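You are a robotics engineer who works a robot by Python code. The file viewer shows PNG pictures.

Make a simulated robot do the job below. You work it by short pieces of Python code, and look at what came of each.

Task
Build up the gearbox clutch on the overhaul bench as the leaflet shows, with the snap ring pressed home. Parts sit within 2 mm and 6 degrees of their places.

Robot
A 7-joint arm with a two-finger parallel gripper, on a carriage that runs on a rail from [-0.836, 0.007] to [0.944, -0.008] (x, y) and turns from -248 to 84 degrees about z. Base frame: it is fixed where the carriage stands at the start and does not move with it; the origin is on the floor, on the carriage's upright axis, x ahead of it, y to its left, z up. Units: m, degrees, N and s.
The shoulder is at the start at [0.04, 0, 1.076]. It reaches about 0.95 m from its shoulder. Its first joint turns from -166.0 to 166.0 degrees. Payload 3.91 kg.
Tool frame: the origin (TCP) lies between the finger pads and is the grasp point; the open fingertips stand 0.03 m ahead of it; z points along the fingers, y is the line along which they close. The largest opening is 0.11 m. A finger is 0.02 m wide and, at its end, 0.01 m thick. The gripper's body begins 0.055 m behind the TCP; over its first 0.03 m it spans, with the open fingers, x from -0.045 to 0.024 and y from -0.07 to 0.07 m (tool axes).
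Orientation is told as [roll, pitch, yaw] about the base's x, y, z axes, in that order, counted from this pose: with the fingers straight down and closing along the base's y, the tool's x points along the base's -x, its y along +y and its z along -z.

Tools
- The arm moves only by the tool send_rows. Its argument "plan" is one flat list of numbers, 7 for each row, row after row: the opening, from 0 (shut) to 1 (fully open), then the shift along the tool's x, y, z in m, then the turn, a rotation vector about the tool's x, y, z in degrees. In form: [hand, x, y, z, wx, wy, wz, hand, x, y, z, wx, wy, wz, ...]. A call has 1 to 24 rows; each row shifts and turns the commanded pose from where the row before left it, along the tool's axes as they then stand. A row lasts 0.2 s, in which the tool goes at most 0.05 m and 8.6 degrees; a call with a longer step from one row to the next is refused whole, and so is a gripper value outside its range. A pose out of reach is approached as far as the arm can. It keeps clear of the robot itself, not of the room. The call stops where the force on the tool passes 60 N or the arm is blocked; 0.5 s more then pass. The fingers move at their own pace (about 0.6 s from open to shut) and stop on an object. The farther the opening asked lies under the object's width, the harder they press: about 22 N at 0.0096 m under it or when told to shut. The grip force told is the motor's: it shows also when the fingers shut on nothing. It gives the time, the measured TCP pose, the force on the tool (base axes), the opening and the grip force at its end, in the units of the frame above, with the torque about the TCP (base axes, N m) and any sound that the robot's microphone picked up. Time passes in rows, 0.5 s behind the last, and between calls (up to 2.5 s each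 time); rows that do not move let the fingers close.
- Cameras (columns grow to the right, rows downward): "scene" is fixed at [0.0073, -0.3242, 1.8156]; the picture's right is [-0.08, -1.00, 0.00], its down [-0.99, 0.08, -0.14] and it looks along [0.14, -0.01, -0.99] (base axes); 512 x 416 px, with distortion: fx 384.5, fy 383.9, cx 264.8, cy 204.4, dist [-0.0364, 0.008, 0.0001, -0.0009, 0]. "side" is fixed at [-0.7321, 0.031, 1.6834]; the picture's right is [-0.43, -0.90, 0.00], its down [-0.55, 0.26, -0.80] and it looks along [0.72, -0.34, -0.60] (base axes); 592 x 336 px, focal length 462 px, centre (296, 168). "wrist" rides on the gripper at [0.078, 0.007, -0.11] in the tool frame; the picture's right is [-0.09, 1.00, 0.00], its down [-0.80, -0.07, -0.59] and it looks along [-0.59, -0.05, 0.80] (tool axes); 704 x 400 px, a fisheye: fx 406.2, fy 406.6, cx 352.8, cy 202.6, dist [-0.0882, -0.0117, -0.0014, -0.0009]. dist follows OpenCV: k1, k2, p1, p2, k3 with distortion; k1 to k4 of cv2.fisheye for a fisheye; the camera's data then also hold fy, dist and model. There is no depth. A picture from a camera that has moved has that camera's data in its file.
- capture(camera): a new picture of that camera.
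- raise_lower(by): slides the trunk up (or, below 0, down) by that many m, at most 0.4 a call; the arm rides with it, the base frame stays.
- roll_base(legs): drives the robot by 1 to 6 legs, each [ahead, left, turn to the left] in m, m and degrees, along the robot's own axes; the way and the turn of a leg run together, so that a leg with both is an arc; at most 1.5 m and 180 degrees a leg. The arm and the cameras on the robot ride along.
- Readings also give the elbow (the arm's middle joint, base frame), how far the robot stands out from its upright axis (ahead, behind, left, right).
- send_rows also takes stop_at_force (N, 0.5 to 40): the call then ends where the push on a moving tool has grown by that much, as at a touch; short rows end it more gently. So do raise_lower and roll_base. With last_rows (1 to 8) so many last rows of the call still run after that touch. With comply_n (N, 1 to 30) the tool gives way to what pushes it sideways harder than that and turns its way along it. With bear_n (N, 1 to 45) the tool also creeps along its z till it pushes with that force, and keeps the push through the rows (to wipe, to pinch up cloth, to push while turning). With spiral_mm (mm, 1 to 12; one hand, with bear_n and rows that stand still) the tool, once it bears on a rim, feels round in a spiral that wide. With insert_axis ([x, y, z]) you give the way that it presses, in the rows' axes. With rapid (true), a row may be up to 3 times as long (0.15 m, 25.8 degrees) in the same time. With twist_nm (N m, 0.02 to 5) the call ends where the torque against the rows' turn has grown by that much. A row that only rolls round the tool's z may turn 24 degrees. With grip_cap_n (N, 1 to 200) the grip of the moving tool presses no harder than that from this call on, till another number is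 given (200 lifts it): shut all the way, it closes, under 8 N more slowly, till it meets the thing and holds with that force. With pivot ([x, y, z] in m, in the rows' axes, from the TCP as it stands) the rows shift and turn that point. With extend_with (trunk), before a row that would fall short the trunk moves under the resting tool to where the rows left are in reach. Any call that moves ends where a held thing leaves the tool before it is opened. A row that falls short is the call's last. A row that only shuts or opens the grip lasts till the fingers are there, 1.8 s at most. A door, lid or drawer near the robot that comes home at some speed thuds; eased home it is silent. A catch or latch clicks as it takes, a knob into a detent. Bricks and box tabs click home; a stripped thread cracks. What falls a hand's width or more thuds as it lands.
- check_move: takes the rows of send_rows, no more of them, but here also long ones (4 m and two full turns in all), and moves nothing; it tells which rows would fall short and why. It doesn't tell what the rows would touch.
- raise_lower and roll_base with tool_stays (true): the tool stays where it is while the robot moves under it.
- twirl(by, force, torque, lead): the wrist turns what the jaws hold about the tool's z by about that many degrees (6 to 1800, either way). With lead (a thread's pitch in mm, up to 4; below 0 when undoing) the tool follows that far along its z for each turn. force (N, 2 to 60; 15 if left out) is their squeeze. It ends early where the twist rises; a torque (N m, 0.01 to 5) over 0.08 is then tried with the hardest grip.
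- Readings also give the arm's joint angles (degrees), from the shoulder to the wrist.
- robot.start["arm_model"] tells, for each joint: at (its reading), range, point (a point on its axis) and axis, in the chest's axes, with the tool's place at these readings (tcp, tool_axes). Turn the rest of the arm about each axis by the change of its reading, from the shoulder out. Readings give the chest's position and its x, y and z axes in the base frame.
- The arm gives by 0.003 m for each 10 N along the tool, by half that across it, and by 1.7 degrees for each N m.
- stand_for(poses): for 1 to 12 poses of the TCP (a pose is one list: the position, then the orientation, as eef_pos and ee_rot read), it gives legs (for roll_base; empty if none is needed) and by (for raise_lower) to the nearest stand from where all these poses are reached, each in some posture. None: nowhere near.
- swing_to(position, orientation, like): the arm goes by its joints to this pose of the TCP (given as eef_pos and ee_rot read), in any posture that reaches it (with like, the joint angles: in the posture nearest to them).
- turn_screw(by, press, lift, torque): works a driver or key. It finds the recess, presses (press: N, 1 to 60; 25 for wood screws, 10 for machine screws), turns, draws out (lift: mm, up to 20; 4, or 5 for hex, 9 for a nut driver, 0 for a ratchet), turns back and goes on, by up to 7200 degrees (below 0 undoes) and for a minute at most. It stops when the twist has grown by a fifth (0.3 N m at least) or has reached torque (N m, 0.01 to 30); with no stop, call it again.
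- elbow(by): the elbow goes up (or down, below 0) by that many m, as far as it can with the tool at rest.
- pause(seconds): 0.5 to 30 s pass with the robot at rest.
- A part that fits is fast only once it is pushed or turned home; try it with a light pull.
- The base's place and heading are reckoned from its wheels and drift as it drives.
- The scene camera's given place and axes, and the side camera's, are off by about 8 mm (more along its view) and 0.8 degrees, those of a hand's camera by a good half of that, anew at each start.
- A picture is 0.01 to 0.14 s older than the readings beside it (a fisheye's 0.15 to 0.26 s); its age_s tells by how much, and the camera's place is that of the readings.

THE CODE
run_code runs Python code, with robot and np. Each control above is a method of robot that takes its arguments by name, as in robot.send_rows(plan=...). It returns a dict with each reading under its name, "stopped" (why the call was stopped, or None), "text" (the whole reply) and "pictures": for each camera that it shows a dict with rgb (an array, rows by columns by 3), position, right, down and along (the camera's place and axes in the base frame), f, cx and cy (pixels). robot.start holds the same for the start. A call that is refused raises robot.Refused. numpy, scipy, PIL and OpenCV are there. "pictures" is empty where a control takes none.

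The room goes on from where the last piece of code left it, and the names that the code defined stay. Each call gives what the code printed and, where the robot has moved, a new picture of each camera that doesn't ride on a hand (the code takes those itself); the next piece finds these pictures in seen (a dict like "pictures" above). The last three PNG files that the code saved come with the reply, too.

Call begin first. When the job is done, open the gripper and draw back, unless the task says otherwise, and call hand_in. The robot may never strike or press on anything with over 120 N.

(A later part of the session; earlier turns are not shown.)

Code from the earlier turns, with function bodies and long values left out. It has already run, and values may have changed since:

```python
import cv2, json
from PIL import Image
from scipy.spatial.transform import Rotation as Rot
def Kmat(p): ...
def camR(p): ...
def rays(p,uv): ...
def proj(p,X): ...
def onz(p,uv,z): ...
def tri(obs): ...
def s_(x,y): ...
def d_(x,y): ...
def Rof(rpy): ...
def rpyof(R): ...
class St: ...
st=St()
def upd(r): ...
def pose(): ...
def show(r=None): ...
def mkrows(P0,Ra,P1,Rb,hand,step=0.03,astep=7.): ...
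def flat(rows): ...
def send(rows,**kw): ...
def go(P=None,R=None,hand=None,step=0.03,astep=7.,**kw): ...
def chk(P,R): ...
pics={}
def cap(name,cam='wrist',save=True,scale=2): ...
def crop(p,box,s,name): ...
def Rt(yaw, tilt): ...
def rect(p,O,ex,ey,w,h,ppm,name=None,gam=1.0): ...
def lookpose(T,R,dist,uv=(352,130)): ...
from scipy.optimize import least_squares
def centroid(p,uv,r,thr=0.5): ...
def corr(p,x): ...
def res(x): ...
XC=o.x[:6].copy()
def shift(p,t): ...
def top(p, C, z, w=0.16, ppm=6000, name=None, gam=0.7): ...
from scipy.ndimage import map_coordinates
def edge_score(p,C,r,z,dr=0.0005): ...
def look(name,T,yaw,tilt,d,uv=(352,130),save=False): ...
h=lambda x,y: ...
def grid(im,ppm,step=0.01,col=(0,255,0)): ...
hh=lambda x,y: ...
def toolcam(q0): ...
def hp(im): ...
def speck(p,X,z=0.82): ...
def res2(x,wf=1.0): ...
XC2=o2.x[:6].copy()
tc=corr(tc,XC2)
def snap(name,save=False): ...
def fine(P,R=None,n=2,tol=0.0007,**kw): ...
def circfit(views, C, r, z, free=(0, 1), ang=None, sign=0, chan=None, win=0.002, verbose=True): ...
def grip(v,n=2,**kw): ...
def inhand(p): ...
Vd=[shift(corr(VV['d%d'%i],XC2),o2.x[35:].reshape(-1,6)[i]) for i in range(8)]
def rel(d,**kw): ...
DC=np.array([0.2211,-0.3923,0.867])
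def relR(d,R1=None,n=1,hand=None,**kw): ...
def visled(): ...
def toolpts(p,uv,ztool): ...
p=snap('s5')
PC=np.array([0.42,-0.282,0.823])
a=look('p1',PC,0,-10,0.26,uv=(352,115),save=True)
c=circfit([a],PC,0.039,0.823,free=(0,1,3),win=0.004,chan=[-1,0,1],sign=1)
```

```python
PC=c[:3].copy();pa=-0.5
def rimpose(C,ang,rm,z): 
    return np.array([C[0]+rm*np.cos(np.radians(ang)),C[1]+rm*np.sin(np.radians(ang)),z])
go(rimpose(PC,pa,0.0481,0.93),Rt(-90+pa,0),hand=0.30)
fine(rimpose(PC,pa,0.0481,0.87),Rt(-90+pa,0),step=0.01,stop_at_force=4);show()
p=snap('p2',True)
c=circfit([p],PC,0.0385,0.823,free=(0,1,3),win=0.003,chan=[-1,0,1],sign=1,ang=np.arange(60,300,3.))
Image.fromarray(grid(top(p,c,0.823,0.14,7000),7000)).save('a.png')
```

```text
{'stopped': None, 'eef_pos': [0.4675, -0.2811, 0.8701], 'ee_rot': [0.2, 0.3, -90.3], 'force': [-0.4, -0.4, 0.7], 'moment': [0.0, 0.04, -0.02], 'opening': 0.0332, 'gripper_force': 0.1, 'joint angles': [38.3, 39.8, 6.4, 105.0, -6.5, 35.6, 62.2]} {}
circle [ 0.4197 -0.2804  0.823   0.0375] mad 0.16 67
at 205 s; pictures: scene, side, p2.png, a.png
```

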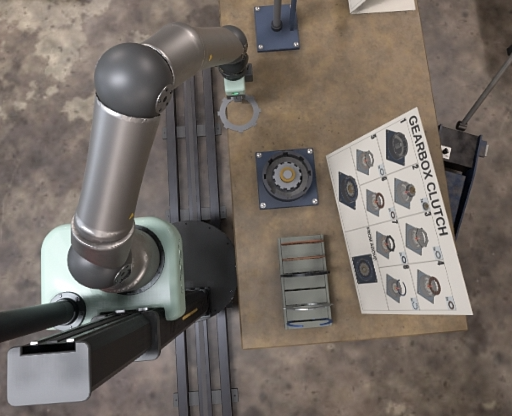

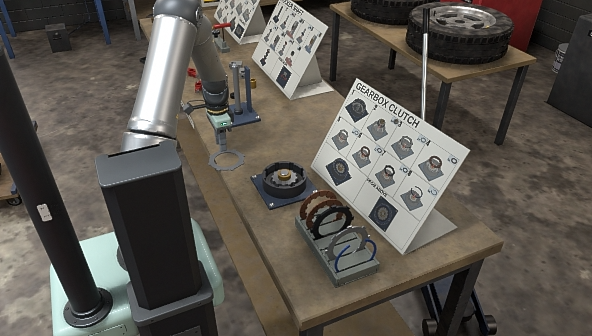

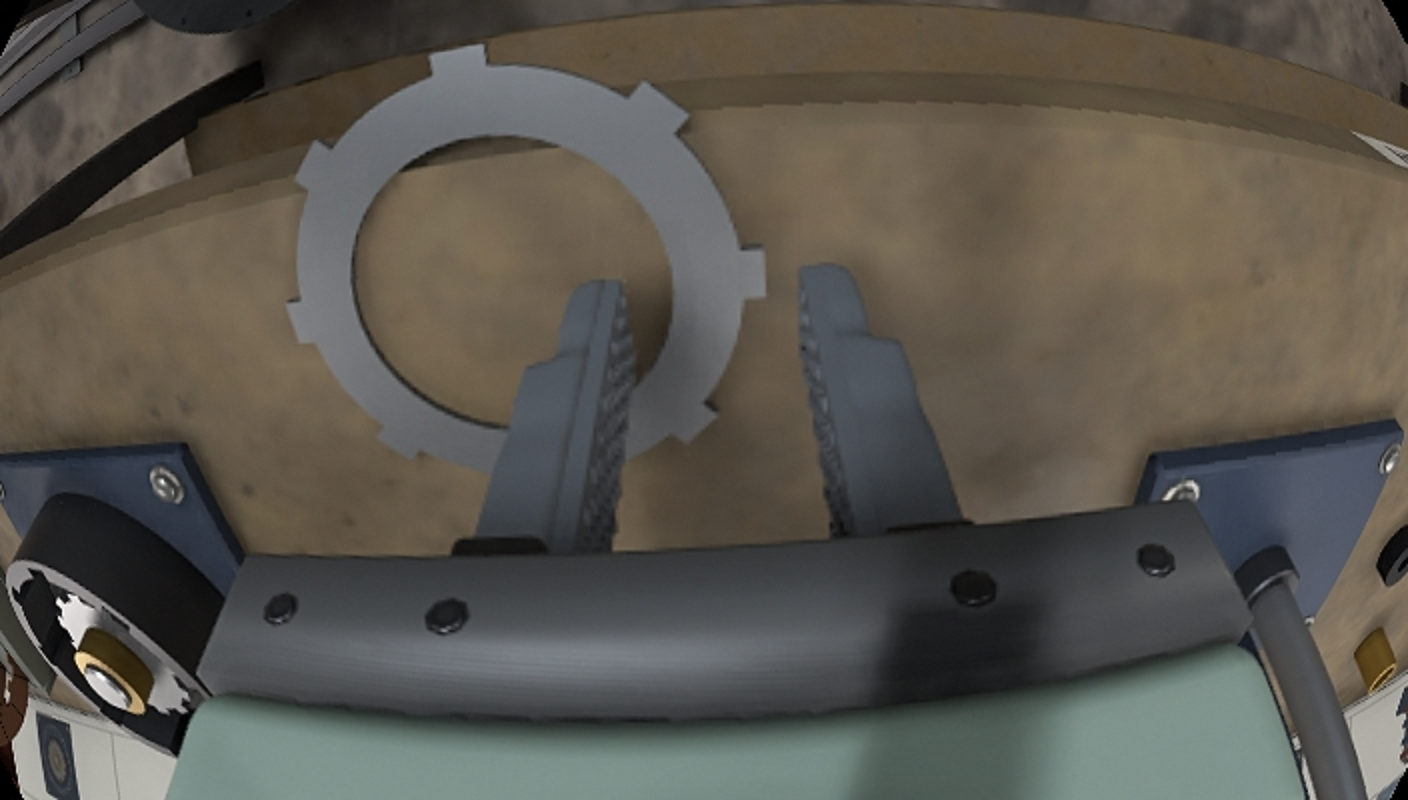

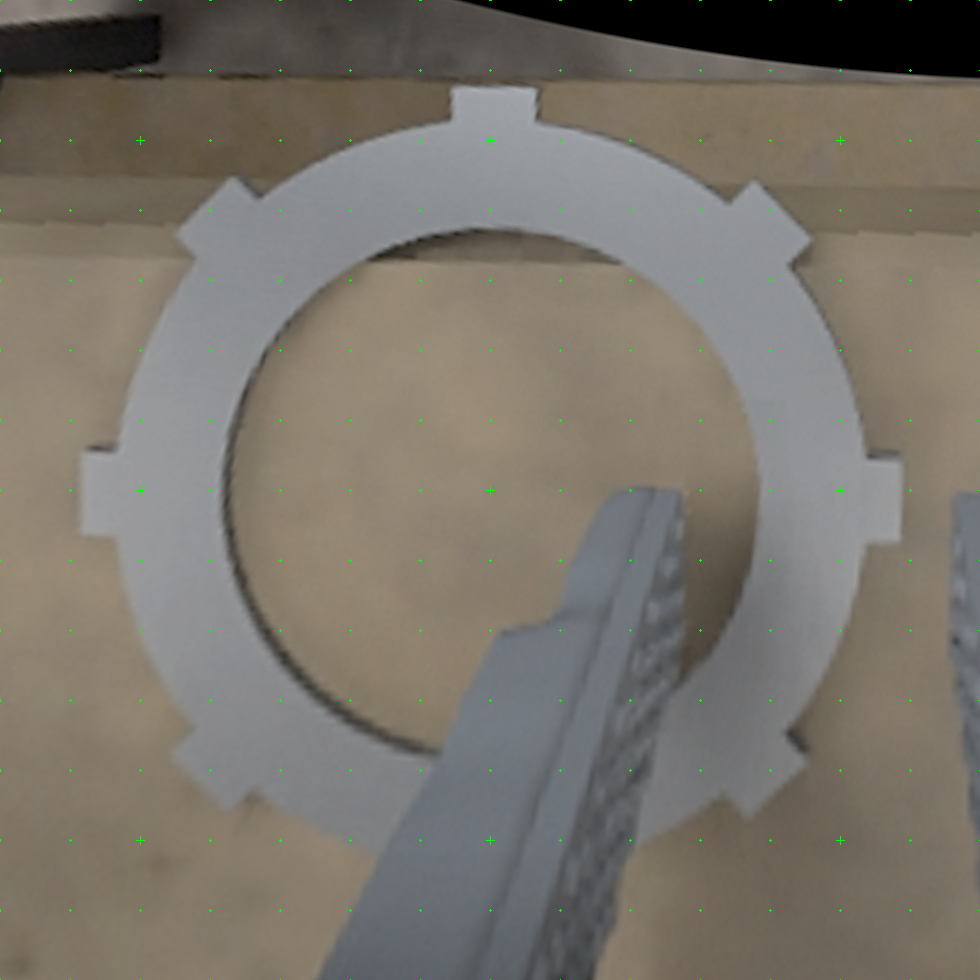

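```python
def rot2(a): a=np.radians(a);return np.array([[np.cos(a),-np.sin(a)],[np.sin(a),np.cos(a)]])
def arc(r,out,angs):
    a=np.radians(np.array(angs,float));u=np.c_[np.cos(a),np.sin(a)];return np.c_[r*u,out*u]
def offang(a,per): return (a+per/2)%per-per/2
def tabs(n,r0,r1,w,out,a0=0):
    L=[]
    for k in range(n):
        M=rot2(a0+360/n*k)
        for t in np.linspace(-w/2+0.0015,w/2-0.0015,4): L.append([*(M@[r1,t]),*(M@[out*np.sign(r1-r0),0])])
        for s in (-1,1):
            for rr in np.linspace(r0+0.28*(r1-r0),r1-0.28*(r1-r0),4): L.append([*(M@[rr,s*w/2]),*(M@[0,s*out])])
    return np.array(L)
A=np.arange(0,360,2.5)
def M_steel(ro=0.0538,ri=0.0385,rt=0.0589,w=0.012): return np.vstack([arc(ro,1,A[np.abs(offang(A,45))>9]),arc(ri,-1,A[::2]),tabs(8,ro,rt,w,1)])
def M_drum(ri=0.0549,ro=0.0637,rt=0.0602,w=0.0134): return np.vstack([arc(ri,-1,A[np.abs(offang(A,45))>10]),tabs(8,ri,rt,w,-1)])
def fmask(opening):
    m=np.zeros((400,704),np.uint8)
    for s in (-1,1):
        for (z0,z1,t0,t1) in ((0.03,0.0,0.011,0.011),(0.002,-0.06,0.016,0.02)):
            pts=[[x,s*(opening/2-0.0005+t*k),z] for x in(-0.011,0.011) for z,t in((z0,t0),(z1,t1)) for k in (0,1)]
            cv2.fillConvexPoly(m,cv2.convexHull(np.round(proj(tc,pts)).astype(np.int32)),1)
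    cv2.fillPoly(m,[np.array([[95,268],[300,268],[470,255],[610,243],[704,400],[0,400]],np.int32)],1)
    return cv2.dilate(m,np.ones((5,5),np.uint8))
def place(M,x):
    R=Rot.from_euler('zxy',[x[3],x[4],x[5]],degrees=True).as_matrix()
    return np.c_[M[:,:2],0*M[:,0]]@R.T+x[:3],np.c_[M[:,2:4],0*M[:,0]]@R.T
def fit(views,M,x0,free=(0,1,3),sign=-1,chan=None,wins=(0.003,0.0015,0.001),name=None,verbose=True,extra=None):
    x=np.zeros(6);x[:len(x0)]=x0;free=list(free)
    for win in wins:
        data=[]
        for p in views:
            g=p['rgb'].astype(np.float32);g=g.mean(2) if chan is None else g@np.array(chan,np.float32)
            mk=fmask(p['op'])
            if extra is not None: mk=mk|extra
            X,N=place(M,x);ds=np.linspace(-win,win,31)
            uv=proj(p,(X[:,None]+ds[None,:,None]*N[:,None]).reshape(-1,3)).reshape(len(X),-1,2)
            ok=(uv[...,0].min(1)>2)&(uv[...,0].max(1)<701)&(uv[...,1].min(1)>1)&(uv[...,1].max(1)<397)
            ok&=map_coordinates(mk,[uv[...,1],uv[...,0]],order=0).max(1)==0
            v=map_coordinates(g,[uv[...,1],uv[...,0]],order=3,mode='nearest');d=np.gradient(v,axis=1);d=np.abs(d) if sign==0 else d*sign
            k=d.argmax(1);w=d.max(1);ok&=(k>0)&(k<30);ok&=w>0.25*np.median(w[ok])
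            e=uv[np.arange(len(X)),k];T=np.c_[-N[:,1],N[:,0],0*N[:,0]];t=proj(p,X+0.0005*T)-proj(p,X-0.0005*T);t/=np.linalg.norm(t,axis=1)[:,None]
            data.append((ok,e,np.c_[-t[:,1],t[:,0]]))
        def f(y):
            xx=x.copy();xx[free]=y;X,N=place(M,xx)
            return np.concatenate([((proj(p,X[ok])-e[ok])*n[ok]).sum(1) for p,(ok,e,n) in zip(views,data)])
        s=least_squares(f,x[free],x_scale=[(0.001,0.001,0.001,1,1,1)[i] for i in free],loss='cauchy',f_scale=0.5);x[free]=s.x
    if verbose: print('fit',x,'mad px',np.median(np.abs(s.fun)).round(2),len(s.fun))
    if name: overlay(views[0],[place(M,x)[0]],name)
    return x
def overlay(p,Xs,name,s=4,gam=0.65):
    uvs=[proj(p,X) for X in Xs];al=np.vstack(uvs)
    x0,y0=np.maximum(al.min(0)-15,0).astype(int);x1,y1=np.minimum(al.max(0)+15,[704,290]).astype(int)
    im=(255*(p['rgb'][y0:y1,x0:x1]/255.)**gam).astype(np.uint8);im=cv2.resize(im,None,fx=s,fy=s,interpolation=cv2.INTER_CUBIC)
    for uv,col in zip(uvs,[(0,255,0),(255,0,0),(255,255,0)]):
        for u,v in uv: cv2.circle(im,(int(round((u-x0+.5)*s-.5)),int(round((v-y0+.5)*s-.5))),1,col,-1)
    Image.fromarray(im).save(name+'.png')
def snap(name,save=False):
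    upd(robot.pause(seconds=0.5));p=cap(name,save=save);p['op']=st.r['opening'];q=corr(corr(p,XC),XC2)
    # camera hung on the mean of the two noisy pose readings
    P,R=pose();Rm=Rot.from_matrix([R,camR(q)@camR(tc).T]).mean().as_matrix();Pm=(P+q['position']-Rm@tc['position'])/2
    q['position']=Pm+Rm@tc['position'];q['right'],q['down'],q['along']=(Rm@camR(tc)).T;q['tcp']=(Pm,Rm)
    pics[name]=q;return q
for q in Vd: q['op']=0.11
xd=fit(Vd[:6],M_drum(),[DC[0],DC[1],0.867,0],free=(0,1,2,3),wins=(0.0012,0.001),name='b')
p=snap('p2');xp=fit([p],M_steel(),[0.4197,-0.2813,0.823,-0.5],name='a');print(p['tcp'][0])
```

```text
fit [ 0.2212 -0.3924  0.8664 -0.6819  0.      0.    ] mad px 0.39 912
fit [ 0.4199 -0.2813  0.823  -0.5258  0.      0.    ] mad px 0.25 206
[ 0.4672 -0.2809  0.8701]
at 205 s; pictures: scene, side, b.png, a.png
```

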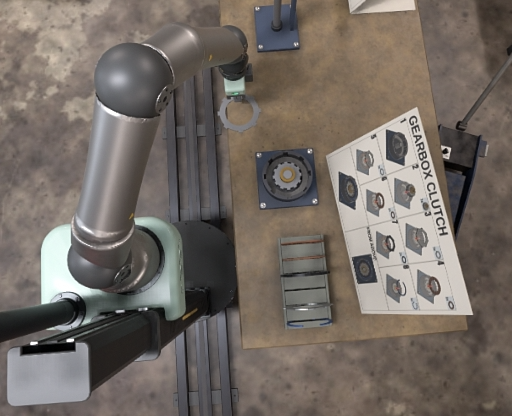

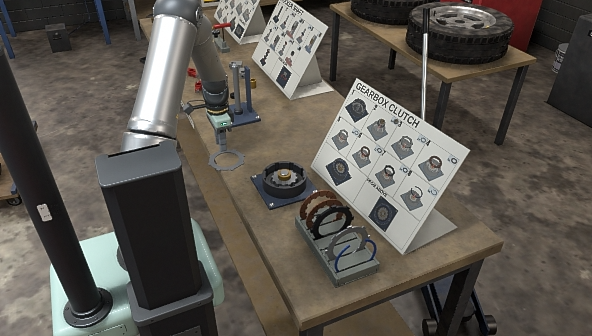

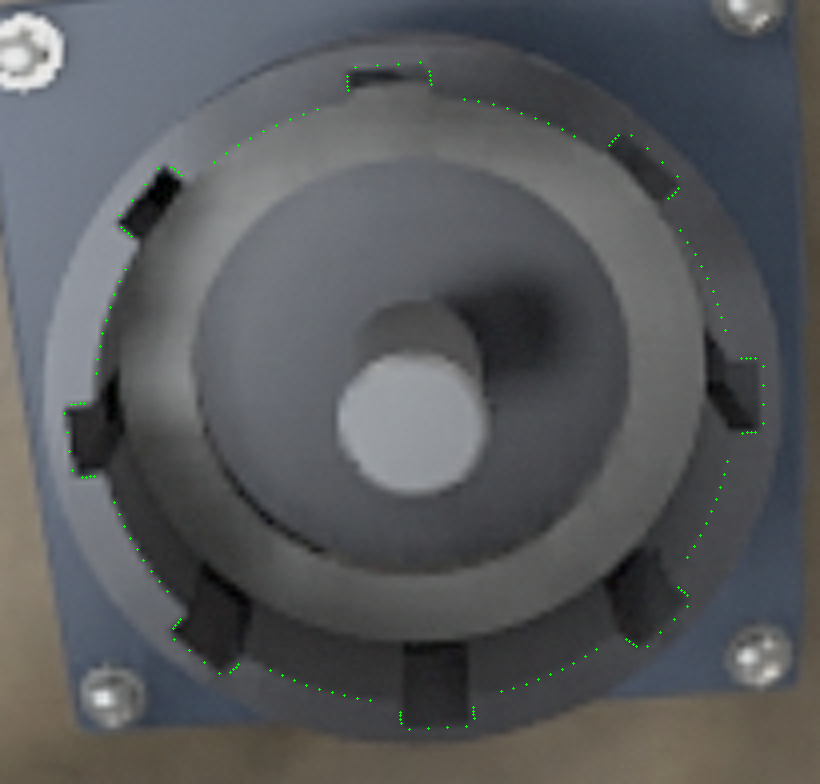

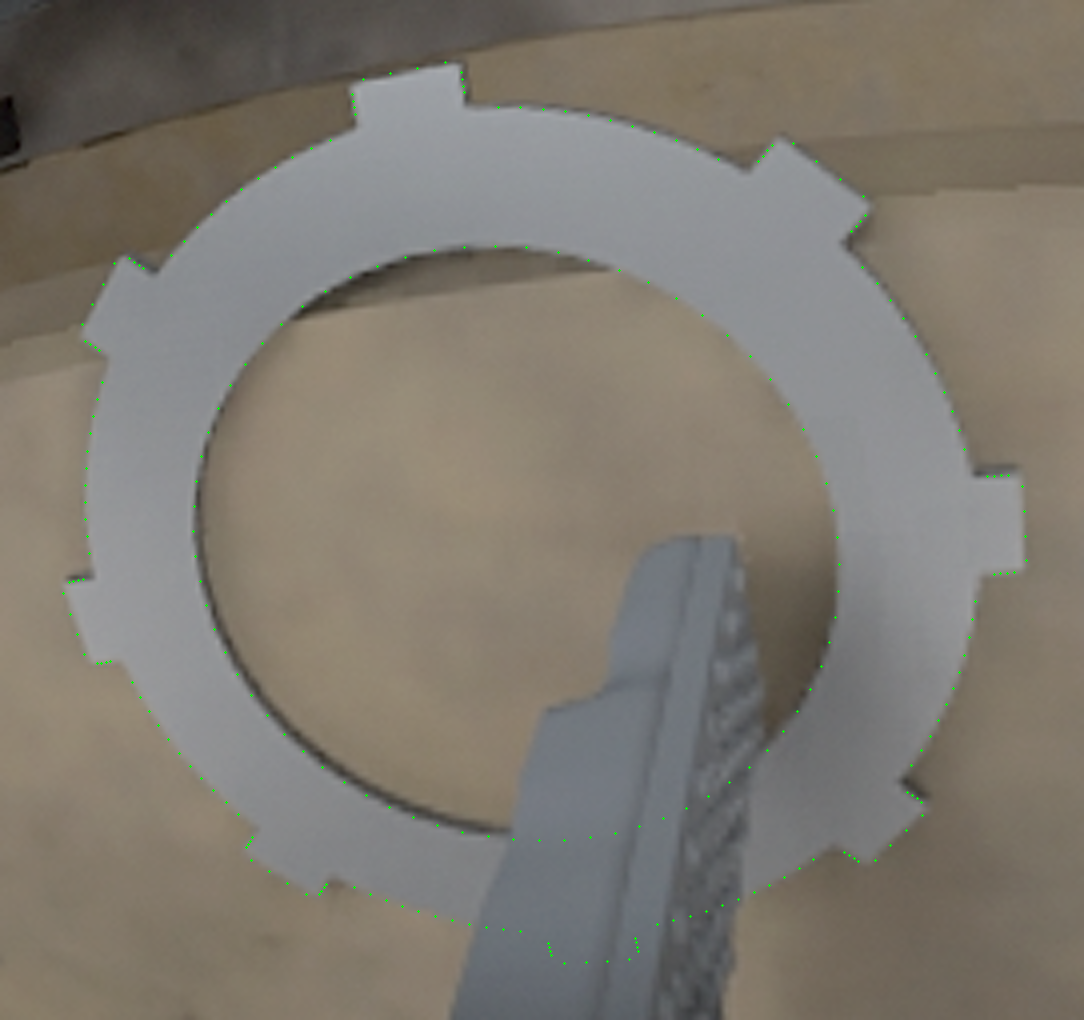

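```python
relR([0.0007,-0.0008,-0.013],Rt(-90.5,0),n=4,stop_at_force=3);show()
r=relR([0,0,-0.012],n=12,stop_at_force=3);show()
p=snap('p3');xp=fit([p],M_steel(),xp,name='a');print(p['tcp'][0],st.r['force'])
```

```text
{'stopped': None, 'eef_pos': [0.4679, -0.2819, 0.8576], 'ee_rot': [-0.5, -0.2, -90.8], 'force': [-0.2, -0.4, -0.7], 'moment': [0.03, 0.01, -0.04], 'opening': 0.0332, 'gripper_force': 0.1, 'joint angles': [37.3, 41.5, 5.3, 104.4, -7.0, 34.7, 63.3]} {}
{'stopped': "stopped in row 9: the force on the tool changed by as much as was asked; the commanded pose now lies on the row's line, as far along as the tool got", 'eef_pos': [0.4679, -0.2812, 0.851], 'ee_rot': [-0.4, -0.3, -90.9], 'force': [-0.1, 0.0, 0.9], 'moment': [0.02, 0.03, 0.01], 'opening': 0.0332, 'gripper_force': 0.0, 'joint angles': [37.2, 42.2, 5.1, 104.5, -6.9, 33.8, 63.2]} {}
fit [ 0.42   -0.2801  0.823  -0.5084  0.      0.    ] mad px 0.24 205
[ 0.4678 -0.2809  0.8507] [-0.1, -0.8, 0.4]
at 209 s; pictures: scene, side, a.png
```

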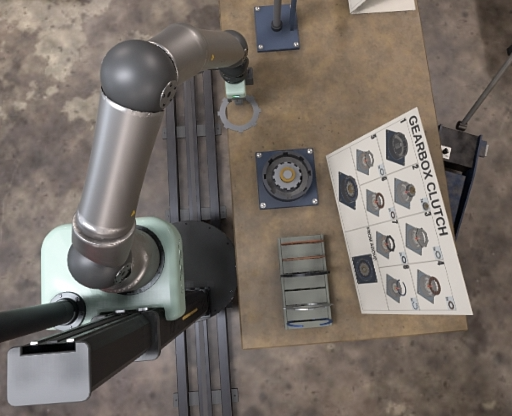

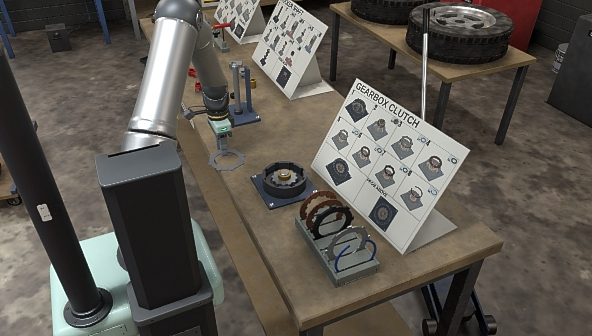

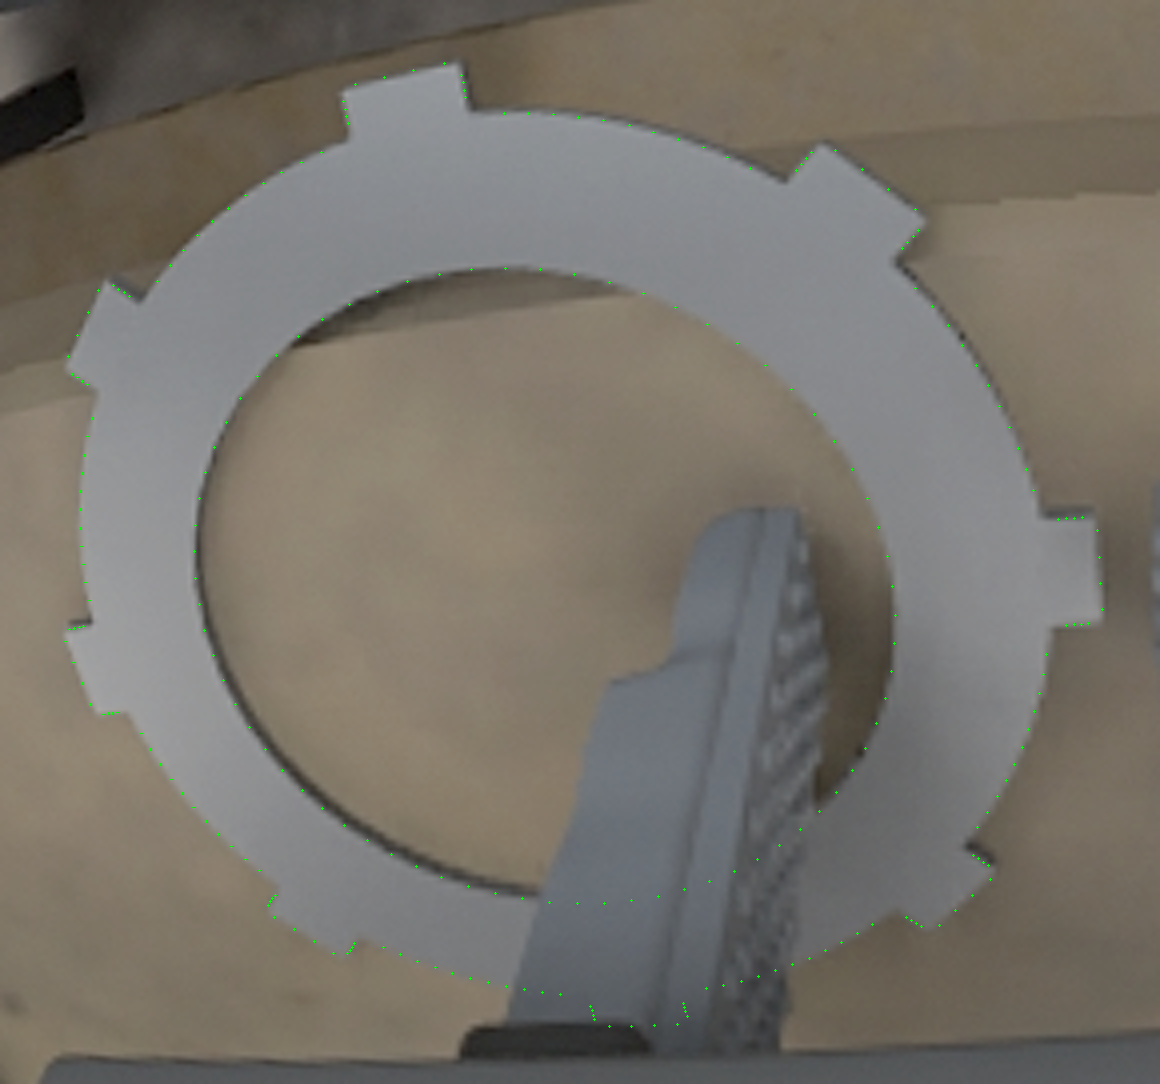

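```python
grip(0.22);grip(0.0);show()
p=snap('p4');xp=fit([p],M_steel(),xp);
relR([0,0,0.008],n=4);p=snap('p5');show()
xq=fit([p],M_steel(),xp+[0,0,0.008,0,0,0],free=range(6),name='a',wins=(0.004,0.002,0.001));print(p['tcp'][0])
```

```text
{'stopped': None, 'eef_pos': [0.4679, -0.2811, 0.851], 'ee_rot': [-0.4, -0.3, -90.9], 'force': [0.2, 0.5, -0.7], 'moment': [-0.01, -0.01, 0.02], 'opening': 0.0195, 'gripper_force': 22.4, 'joint angles': [37.2, 42.2, 5.1, 104.5, -6.9, 33.9, 63.2]} {}
fit [ 0.4188 -0.28    0.823  -0.6043  0.      0.    ] mad px 0.2 177
{'stopped': None, 'eef_pos': [0.4682, -0.2813, 0.8576], 'ee_rot': [-0.4, -0.2, -90.9], 'force': [0.2, -0.7, -1.3], 'moment': [-0.01, -0.07, -0.02], 'opening': 0.0195, 'gripper_force': 21.8, 'joint angles': [37.3, 41.2, 5.2, 104.7, -6.7, 34.6, 63.0]} {}
fit [ 0.4185 -0.2813  0.8306 -0.6874  0.0867 -0.0086] mad px 0.18 184
[ 0.4674 -0.2821  0.8585]
at 213 s; pictures: scene, side, a.png
```

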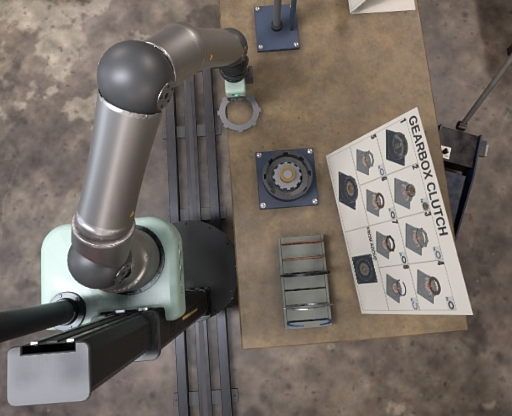

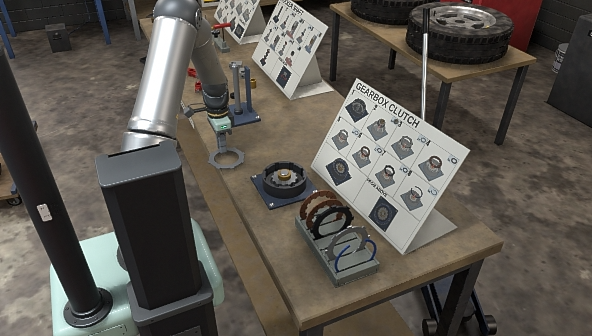

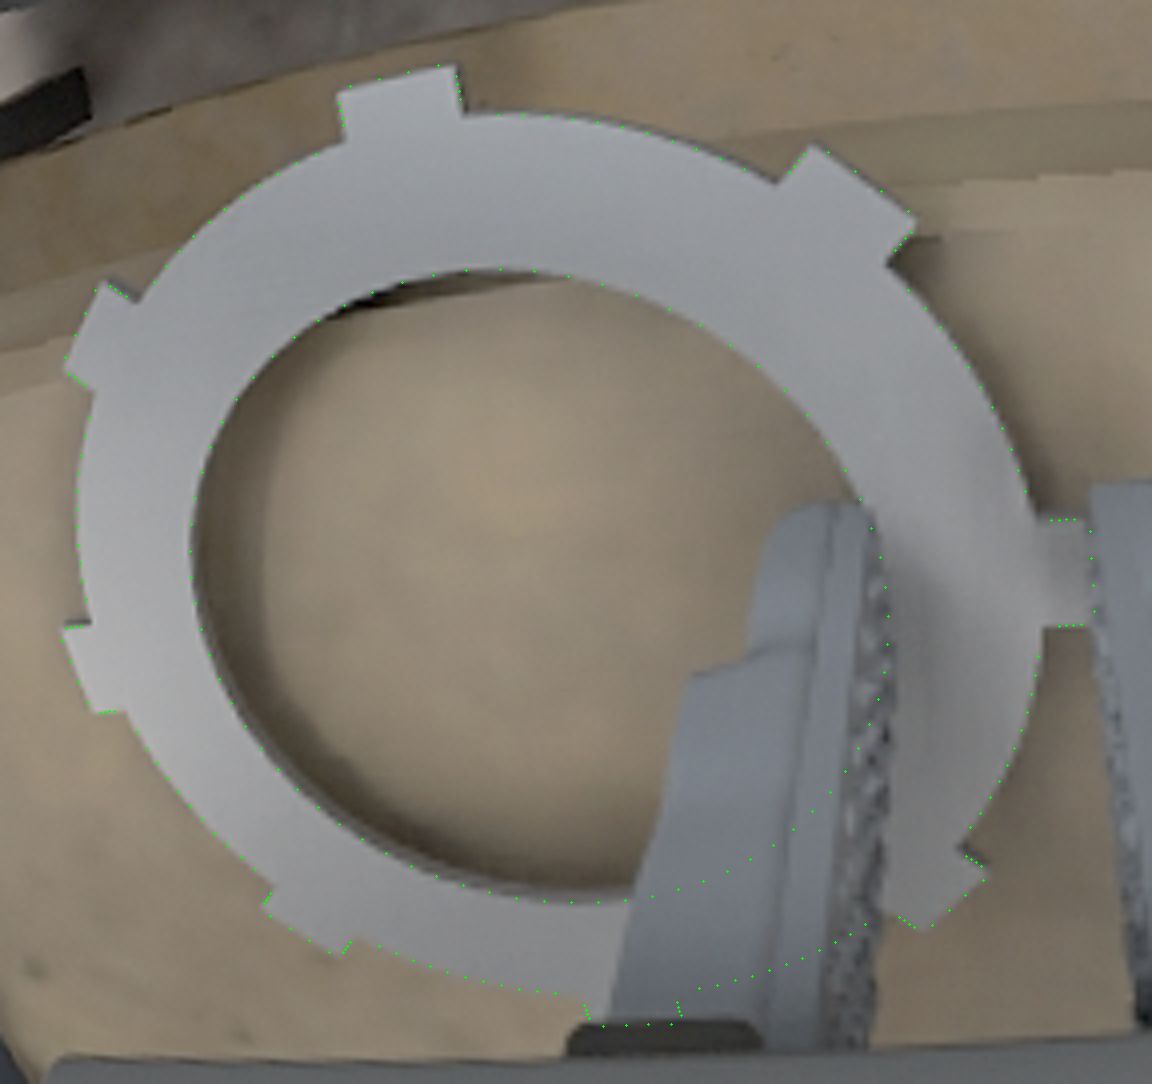

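```python
def Rx6(x): return Rot.from_euler('zxy',[x[3],x[4],x[5]],degrees=True).as_matrix()
def sethold(p,x):
    P,R=p['tcp'];st.hp=R.T@(x[:3]-P);st.hR=R.T@Rx6(x)
def heldpose(PR=None):
    P,R=PR or pose();return np.r_[P+R@st.hp,Rot.from_matrix(R@st.hR).as_euler('zxy',degrees=True)]
def toolfor(x):
    x=np.r_[x,np.zeros(6-len(x))];R=Rx6(x)@st.hR.T;return x[:3]-R@st.hp,R
sethold(p,xq);print(st.hp)
go(*toolfor([0.4185,-0.29,0.895,-0.6]),step=0.012)
go(*toolfor([DC[0],DC[1],0.895,-0.6]),step=0.012,stop_at_force=4)
go(*toolfor([DC[0],DC[1],0.880,-0.6]),step=0.004,stop_at_force=3)
p=snap('q1',True);show()
xq=fit([p],M_steel(),heldpose(p['tcp']),free=range(6));print(heldpose(p['tcp']))
overlay(p,[place(M_steel(),xq)[0],place(M_drum(),xd)[0],place(arc(0.0637,1,A),xd)[0]],'a')
```

```text
[ 0.0001 -0.0487  0.0282]
{'stopped': None, 'eef_pos': [0.2719, -0.3936, 0.9098], 'ee_rot': [-0.3, -0.2, -90.9], 'force': [-0.4, -0.4, -0.4], 'moment': [-0.01, -0.04, 0.03], 'opening': 0.0195, 'gripper_force': 22.0, 'joint angles': [62.9, 29.6, 4.2, 115.9, -4.4, 34.6, 35.3]} {}
fit [ 0.2223 -0.3919  0.8815 -0.5442 -0.0324 -0.4132] mad px 0.21 196
[ 0.2222 -0.392   0.8814 -0.6486  0.091  -0.0969]
at 226 s; pictures: scene, side, q1.png, a.png
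```

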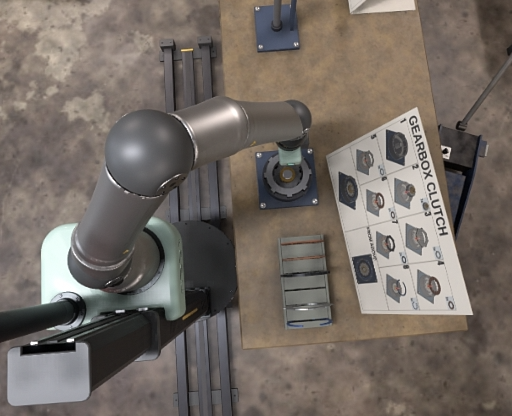

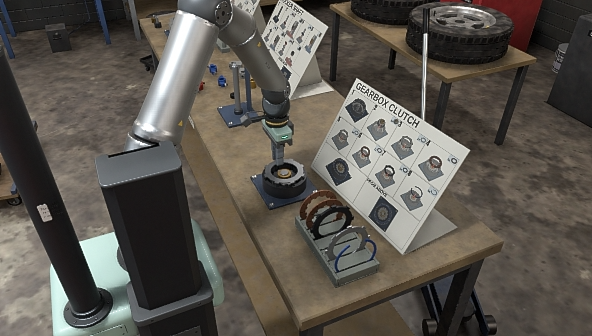

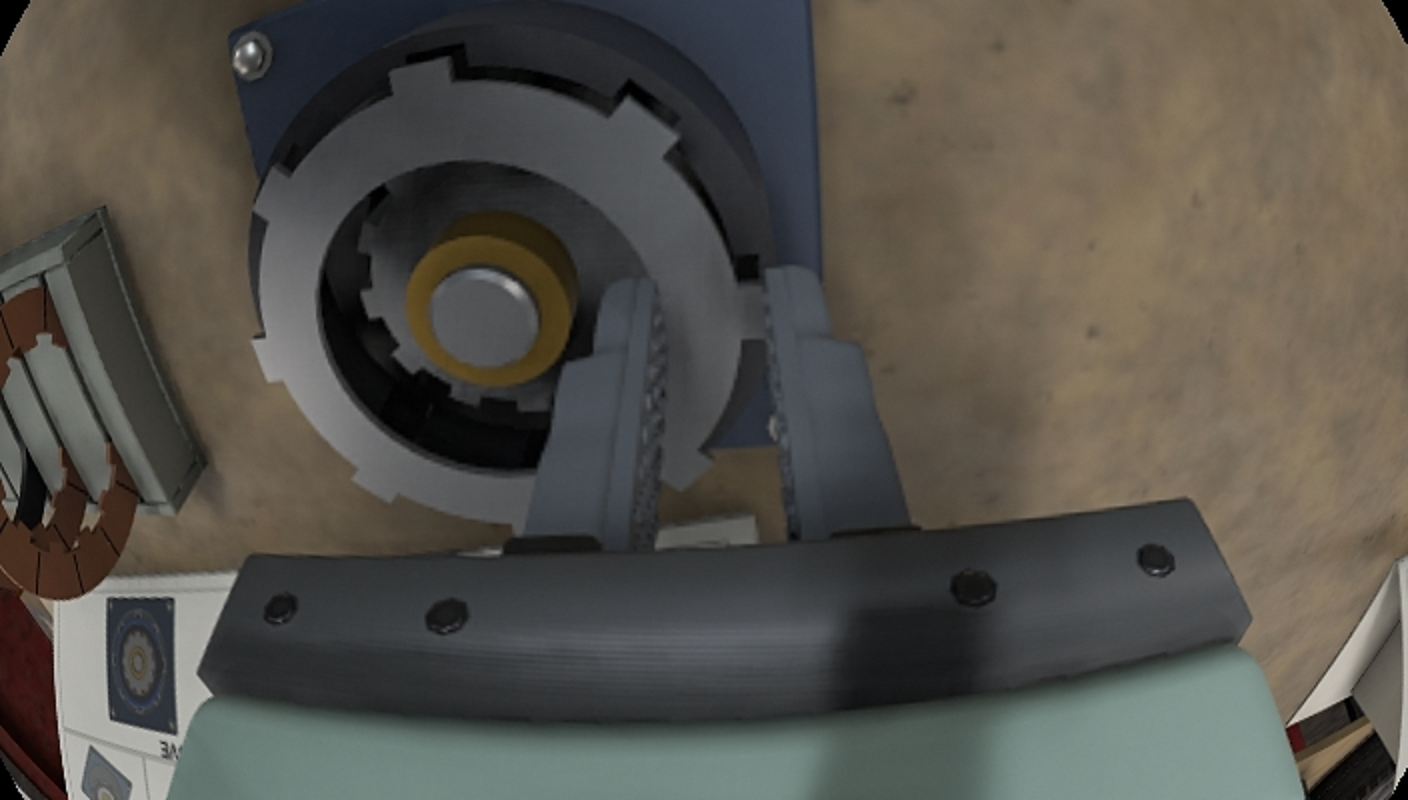

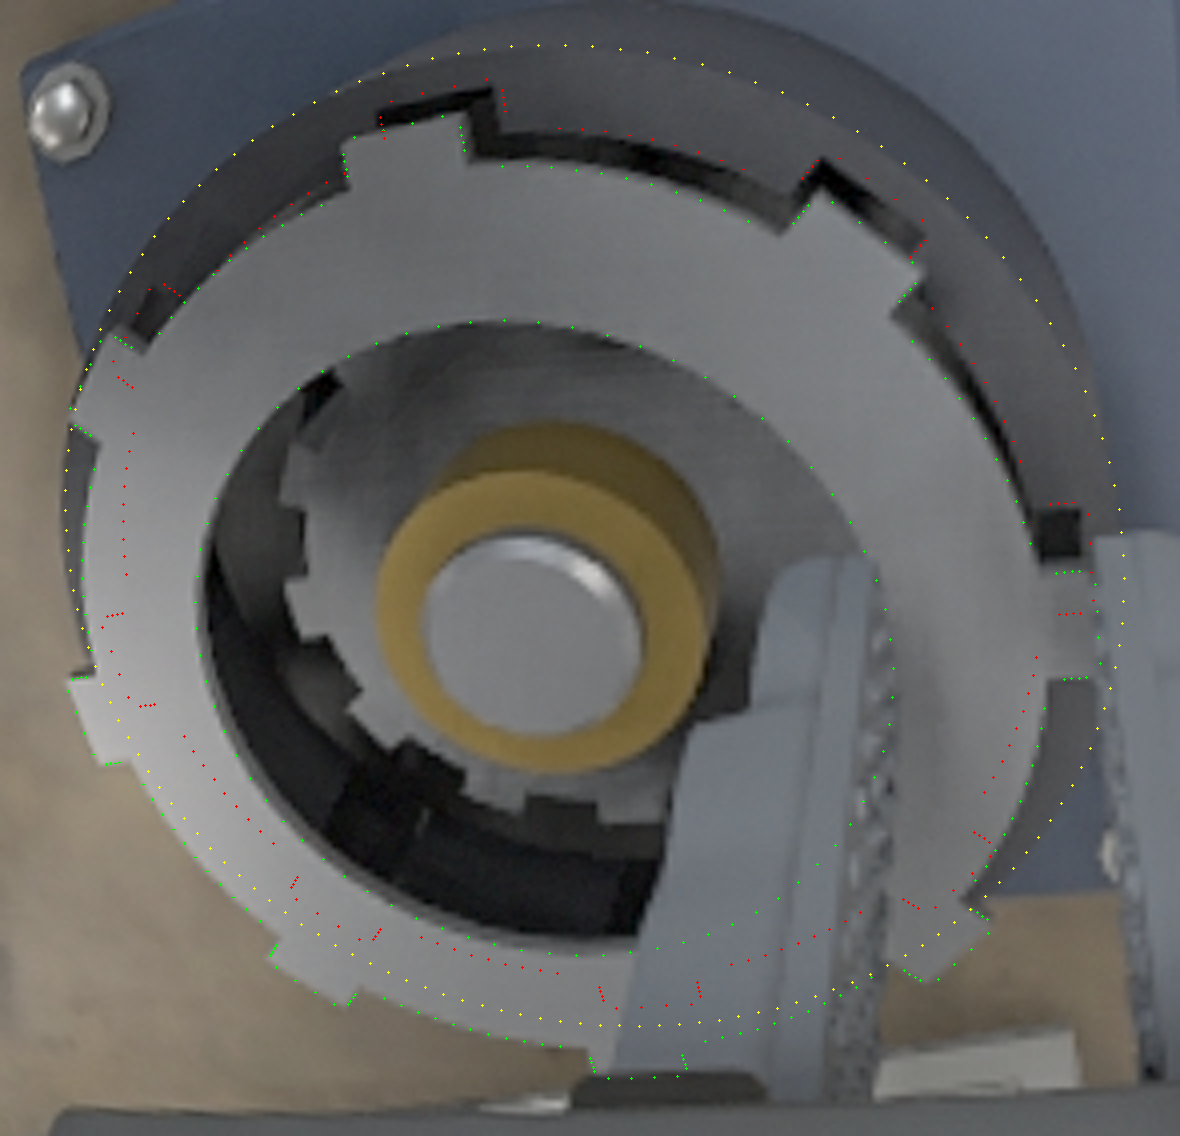

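```python
def partmask(p,x,ro,ri,tab=True,th=0.003):
    m=np.zeros((400,704),np.uint8)
    for dz in (0,-th):
        xx=np.array(x,float);xx[2]+=dz;mm=np.zeros_like(m)
        P=lambda M:np.round(proj(p,place(M,xx)[0])).astype(np.int32)
        cv2.fillPoly(mm,[P(arc(ro,1,A))],1);cv2.fillPoly(mm,[P(arc(ri,1,A))],0)
        if tab:
            for k in range(8):
                q=np.array([[0.05,-0.006],[0.059,-0.006],[0.059,0.006],[0.05,0.006]])@rot2(45*k).T
                cv2.fillPoly(mm,[P(np.c_[q,q])],1)
        m|=mm
    return m
MD=M_drum()
def drumfit(p,mask,free=(0,1,2,3),x0=None,wins=(0.0015,0.001,0.0007)):
    return fit([p],np.vstack([MD,arc(0.0637,1,A)]),xd if x0 is None else x0,free=free,wins=wins,extra=mask,sign=0)
mk=partmask(p,xq,0.0538,0.0385)
x1=drumfit(p,mk);x2=drumfit(p,mk,free=(0,1,3))
bo=fit([p],arc(0.019,1,np.arange(120,400,4)),[DC[0],DC[1],0.8705],free=(0,1,2),chan=[1,0,-1],wins=(0.002,0.001))
overlay(p,[place(M_steel(),xq)[0],place(np.vstack([MD,arc(0.0637,1,A)]),x1)[0],place(arc(0.019,1,A),bo)[0]],'a')
print(xq-x1,xq-x2)
```

```text
fit [ 0.2209 -0.3926  0.8673 -0.6133  0.      0.    ] mad px 0.26 111
fit [ 0.2206 -0.3927  0.8664 -0.8968  0.      0.    ] mad px 0.36 113
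fit [ 0.221  -0.3926  0.871   0.      0.      0.    ] mad px 0.17 61
[ 0.0014  0.0007  0.0142  0.0691 -0.0324 -0.4132] [ 0.0017  0.0008  0.0151  0.3526 -0.0324 -0.4132]
at 226 s; pictures: a.png
```

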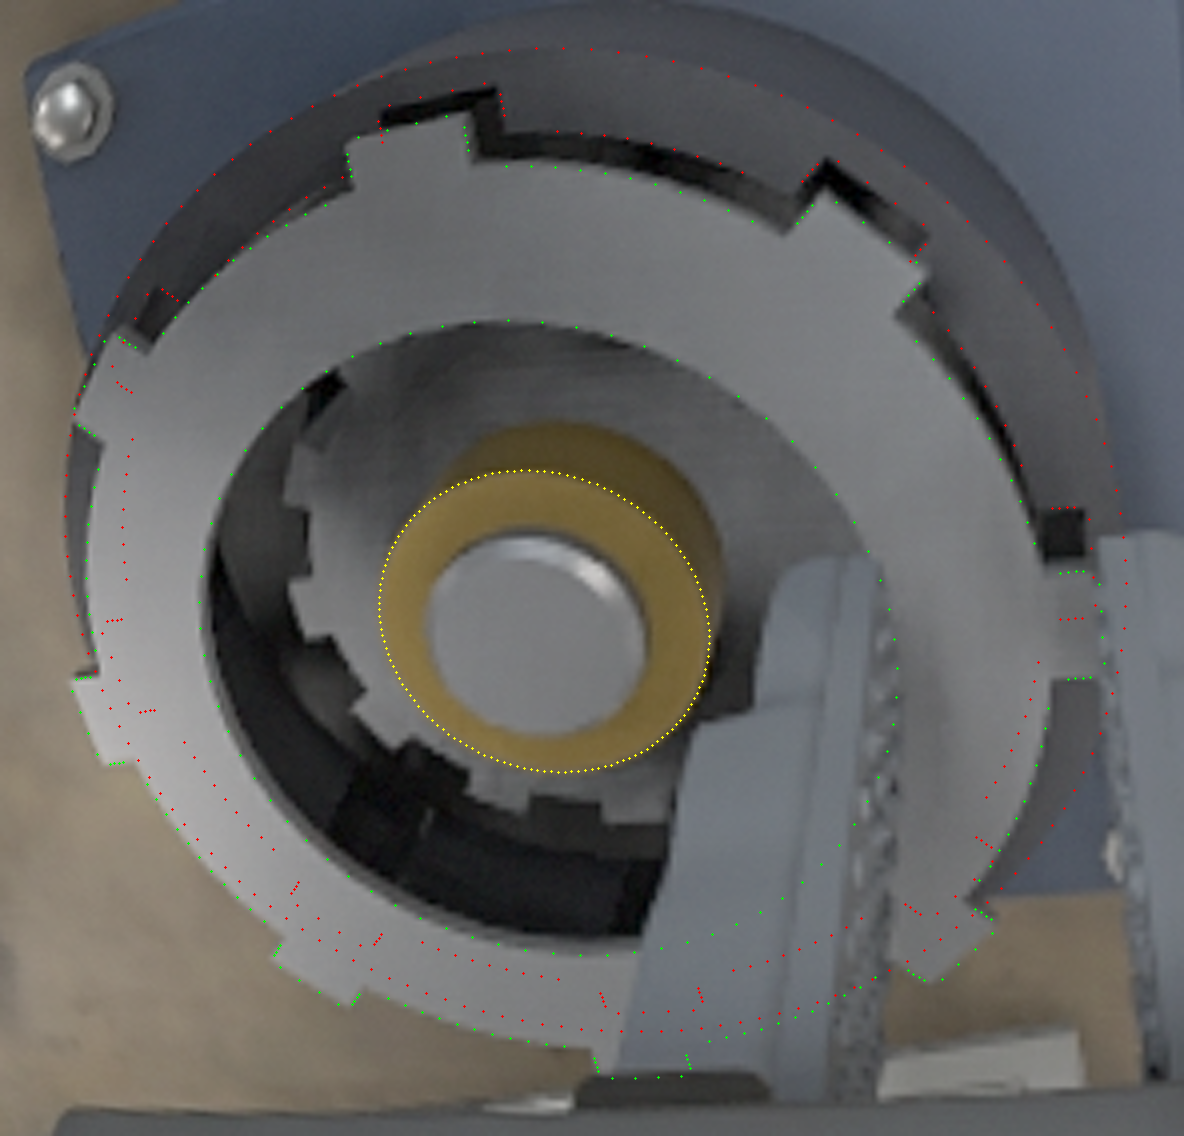

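```python
def delta(dx,**kw):
    # move the held part by a small increment (x,y,z, rz, rx, ry) about its centre
    P,R=pose();c=P+R@st.hp;D=Rot.from_rotvec([dx[4],dx[5],dx[3]],degrees=True).as_matrix()
    P1=c+np.array(dx[:3])+D@(P-c)
    return send(mkrows(P,R,P1,D@R,st.hand,step=kw.pop('step',0.003),astep=kw.pop('astep',1.5)),**kw)
class Part: pass
steel=Part();steel.M=M_steel();steel.ro=0.0538;steel.ri=0.0385;steel.tab=True;steel.th=0.003;steel.kw={}
def measure(part,name='a'):
    p=snap('q');xq=fit([p],part.M,heldpose(p['tcp']),free=range(6),verbose=False,wins=(0.002,0.0012,0.0008),**part.kw);sethold(p,xq)
    mk=partmask(p,xq,part.ro,part.ri,part.tab,part.th)
    bo=fit([p],arc(0.019,1,np.arange(120,400,4)),[DC[0],DC[1],0.8705],free=(0,1,2),chan=[1,0,-1],wins=(0.003,0.0015,0.001),verbose=False)
    x0=xd.copy();x0[:2]=bo[:2];x0[2]=bo[2]-0.0037
    x1=fit([p],np.vstack([MD,arc(0.0637,1,A)]),x0,free=(0,1,2,3),wins=(0.001,0.0007),extra=mk,sign=0,verbose=False)
    overlay(p,[place(part.M,xq)[0],place(np.vstack([MD,arc(0.0637,1,A)]),x1)[0],place(arc(0.019,1,A),bo)[0]],name)
    e=xq-x1;print('plate-drum mm',np.round(e[:3]*1000,2),'deg',np.round(e[3:],2),'| plate-boss',np.round((xq-bo)[:3]*1000,2),'| abs ang %.2f drum %.2f'%(xq[3],x1[3]),'F',st.r['force'],st.r['moment'])
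    return xq,x1,bo
delta([-0.0013,-0.0007,-0.007,0,0,-2.2],stop_at_force=3)
xq,x1,bo=measure(steel)
```

```text
plate-drum mm [-0.01  0.26  4.05] deg [ 0.04 -2.88 -3.14] | plate-boss [-0.19  0.31  0.26] | abs ang -0.46 drum -0.49 F [-0.9, 0.8, -1.4] [0.02, -0.02, -0.05]
at 227 s; pictures: scene, side, a.png
```

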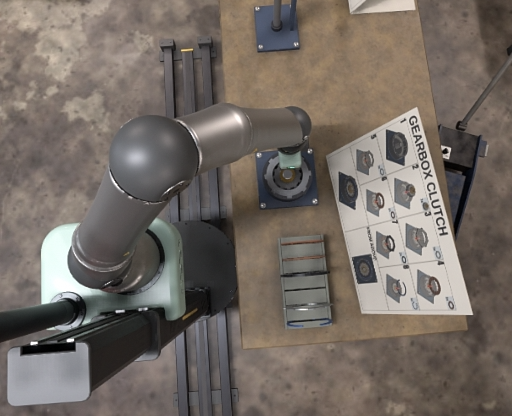

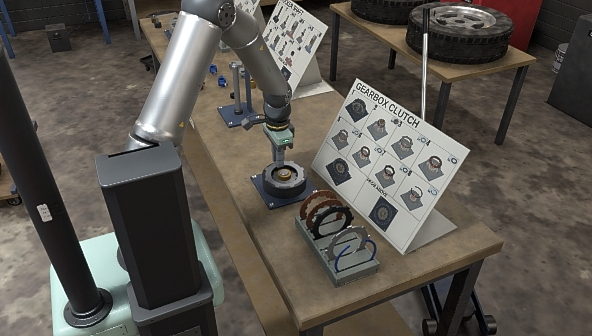

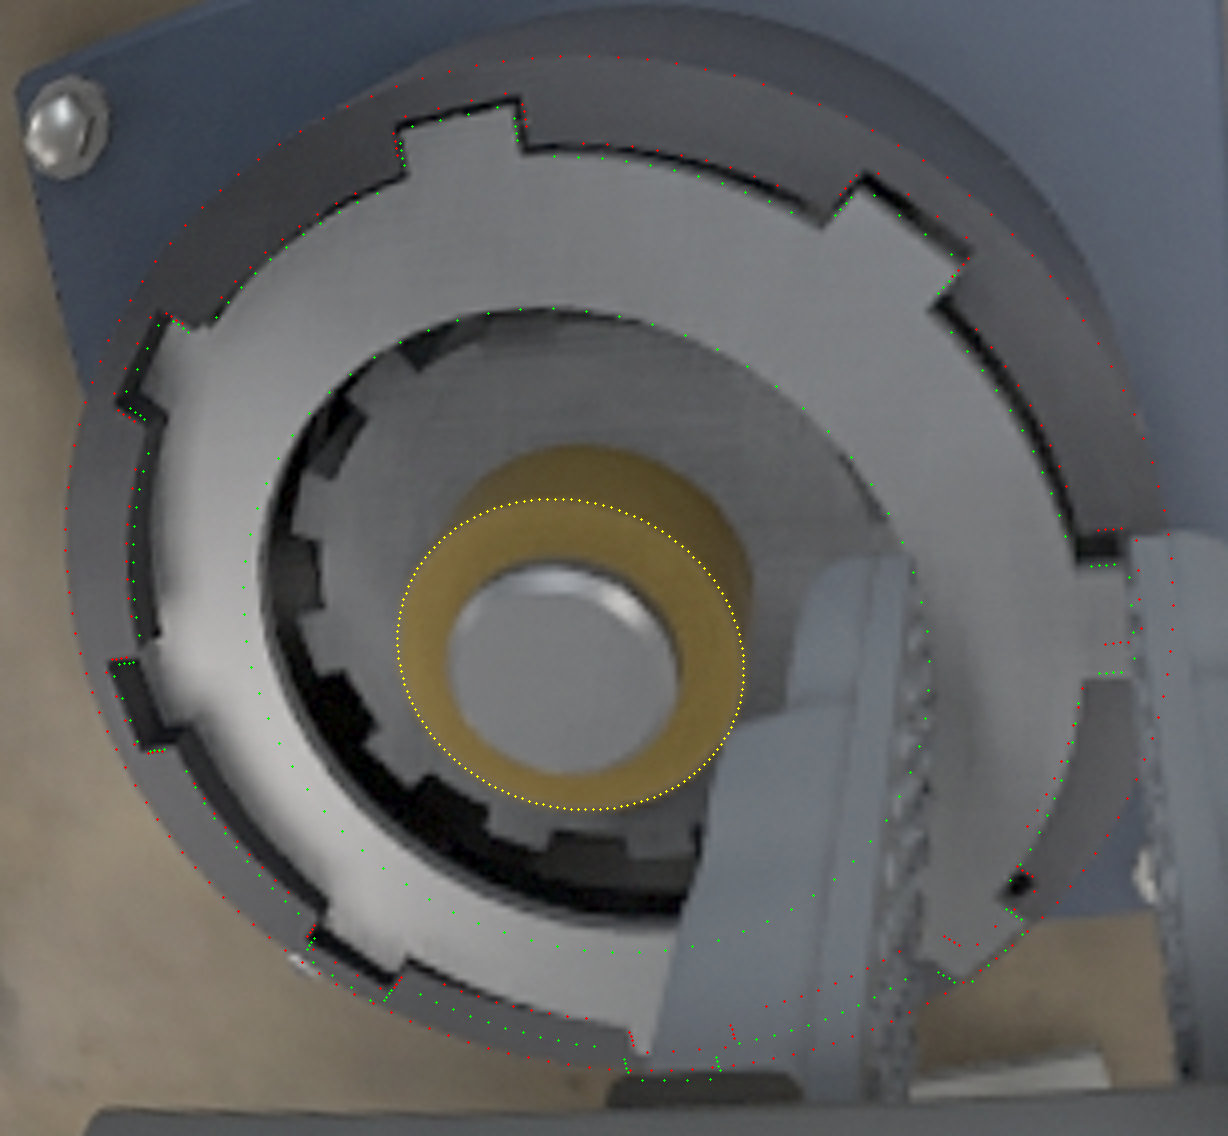

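```python
p=pics['q']
xq=fit([p],steel.M,[0.2215,-0.3922,0.867,-0.5,-1,-8],free=range(6),wins=(0.003,0.002,0.001),name='b');sethold(p,xq);print(p['tcp'][0],x1)
r=relR([0,0,-0.008],n=8,stop_at_force=2.5);show()
xq,x1,bo=measure(steel);print(pics['q']['tcp'][0])
```

```text
fit [ 0.2206 -0.3929  0.8696 -0.376  -0.9845 -6.6329] mad px 0.23 192
[ 0.2681 -0.3932  0.9038] [ 0.2204 -0.3931  0.8676 -0.4939  0.      0.    ]
{'stopped': "stopped in row 3: the force on the tool changed by as much as was asked; the commanded pose now lies on the row's line, as far along as the tool got", 'eef_pos': [0.2685, -0.3924, 0.901], 'ee_rot': [1.8, -0.4, -90.6], 'force': [0.8, 0.5, 0.2], 'moment': [-0.04, -0.02, 0.01], 'opening': 0.0, 'gripper_force': 16.7, 'joint angles': [65.1, 30.0, 5.7, 117.0, -2.7, 31.8, 32.7]} {}
plate-drum mm [-0.33 -0.54 -1.38] deg [ 1.19 -2.24 -6.74] | plate-boss [-0.34 -0.4  -4.92] | abs ang 0.63 drum -0.56 F [0.3, -0.9, -0.5] [0.01, -0.02, -0.05]
[ 0.2687 -0.3928  0.9015]
at 228 s; pictures: scene, side, b.png, a.png
```

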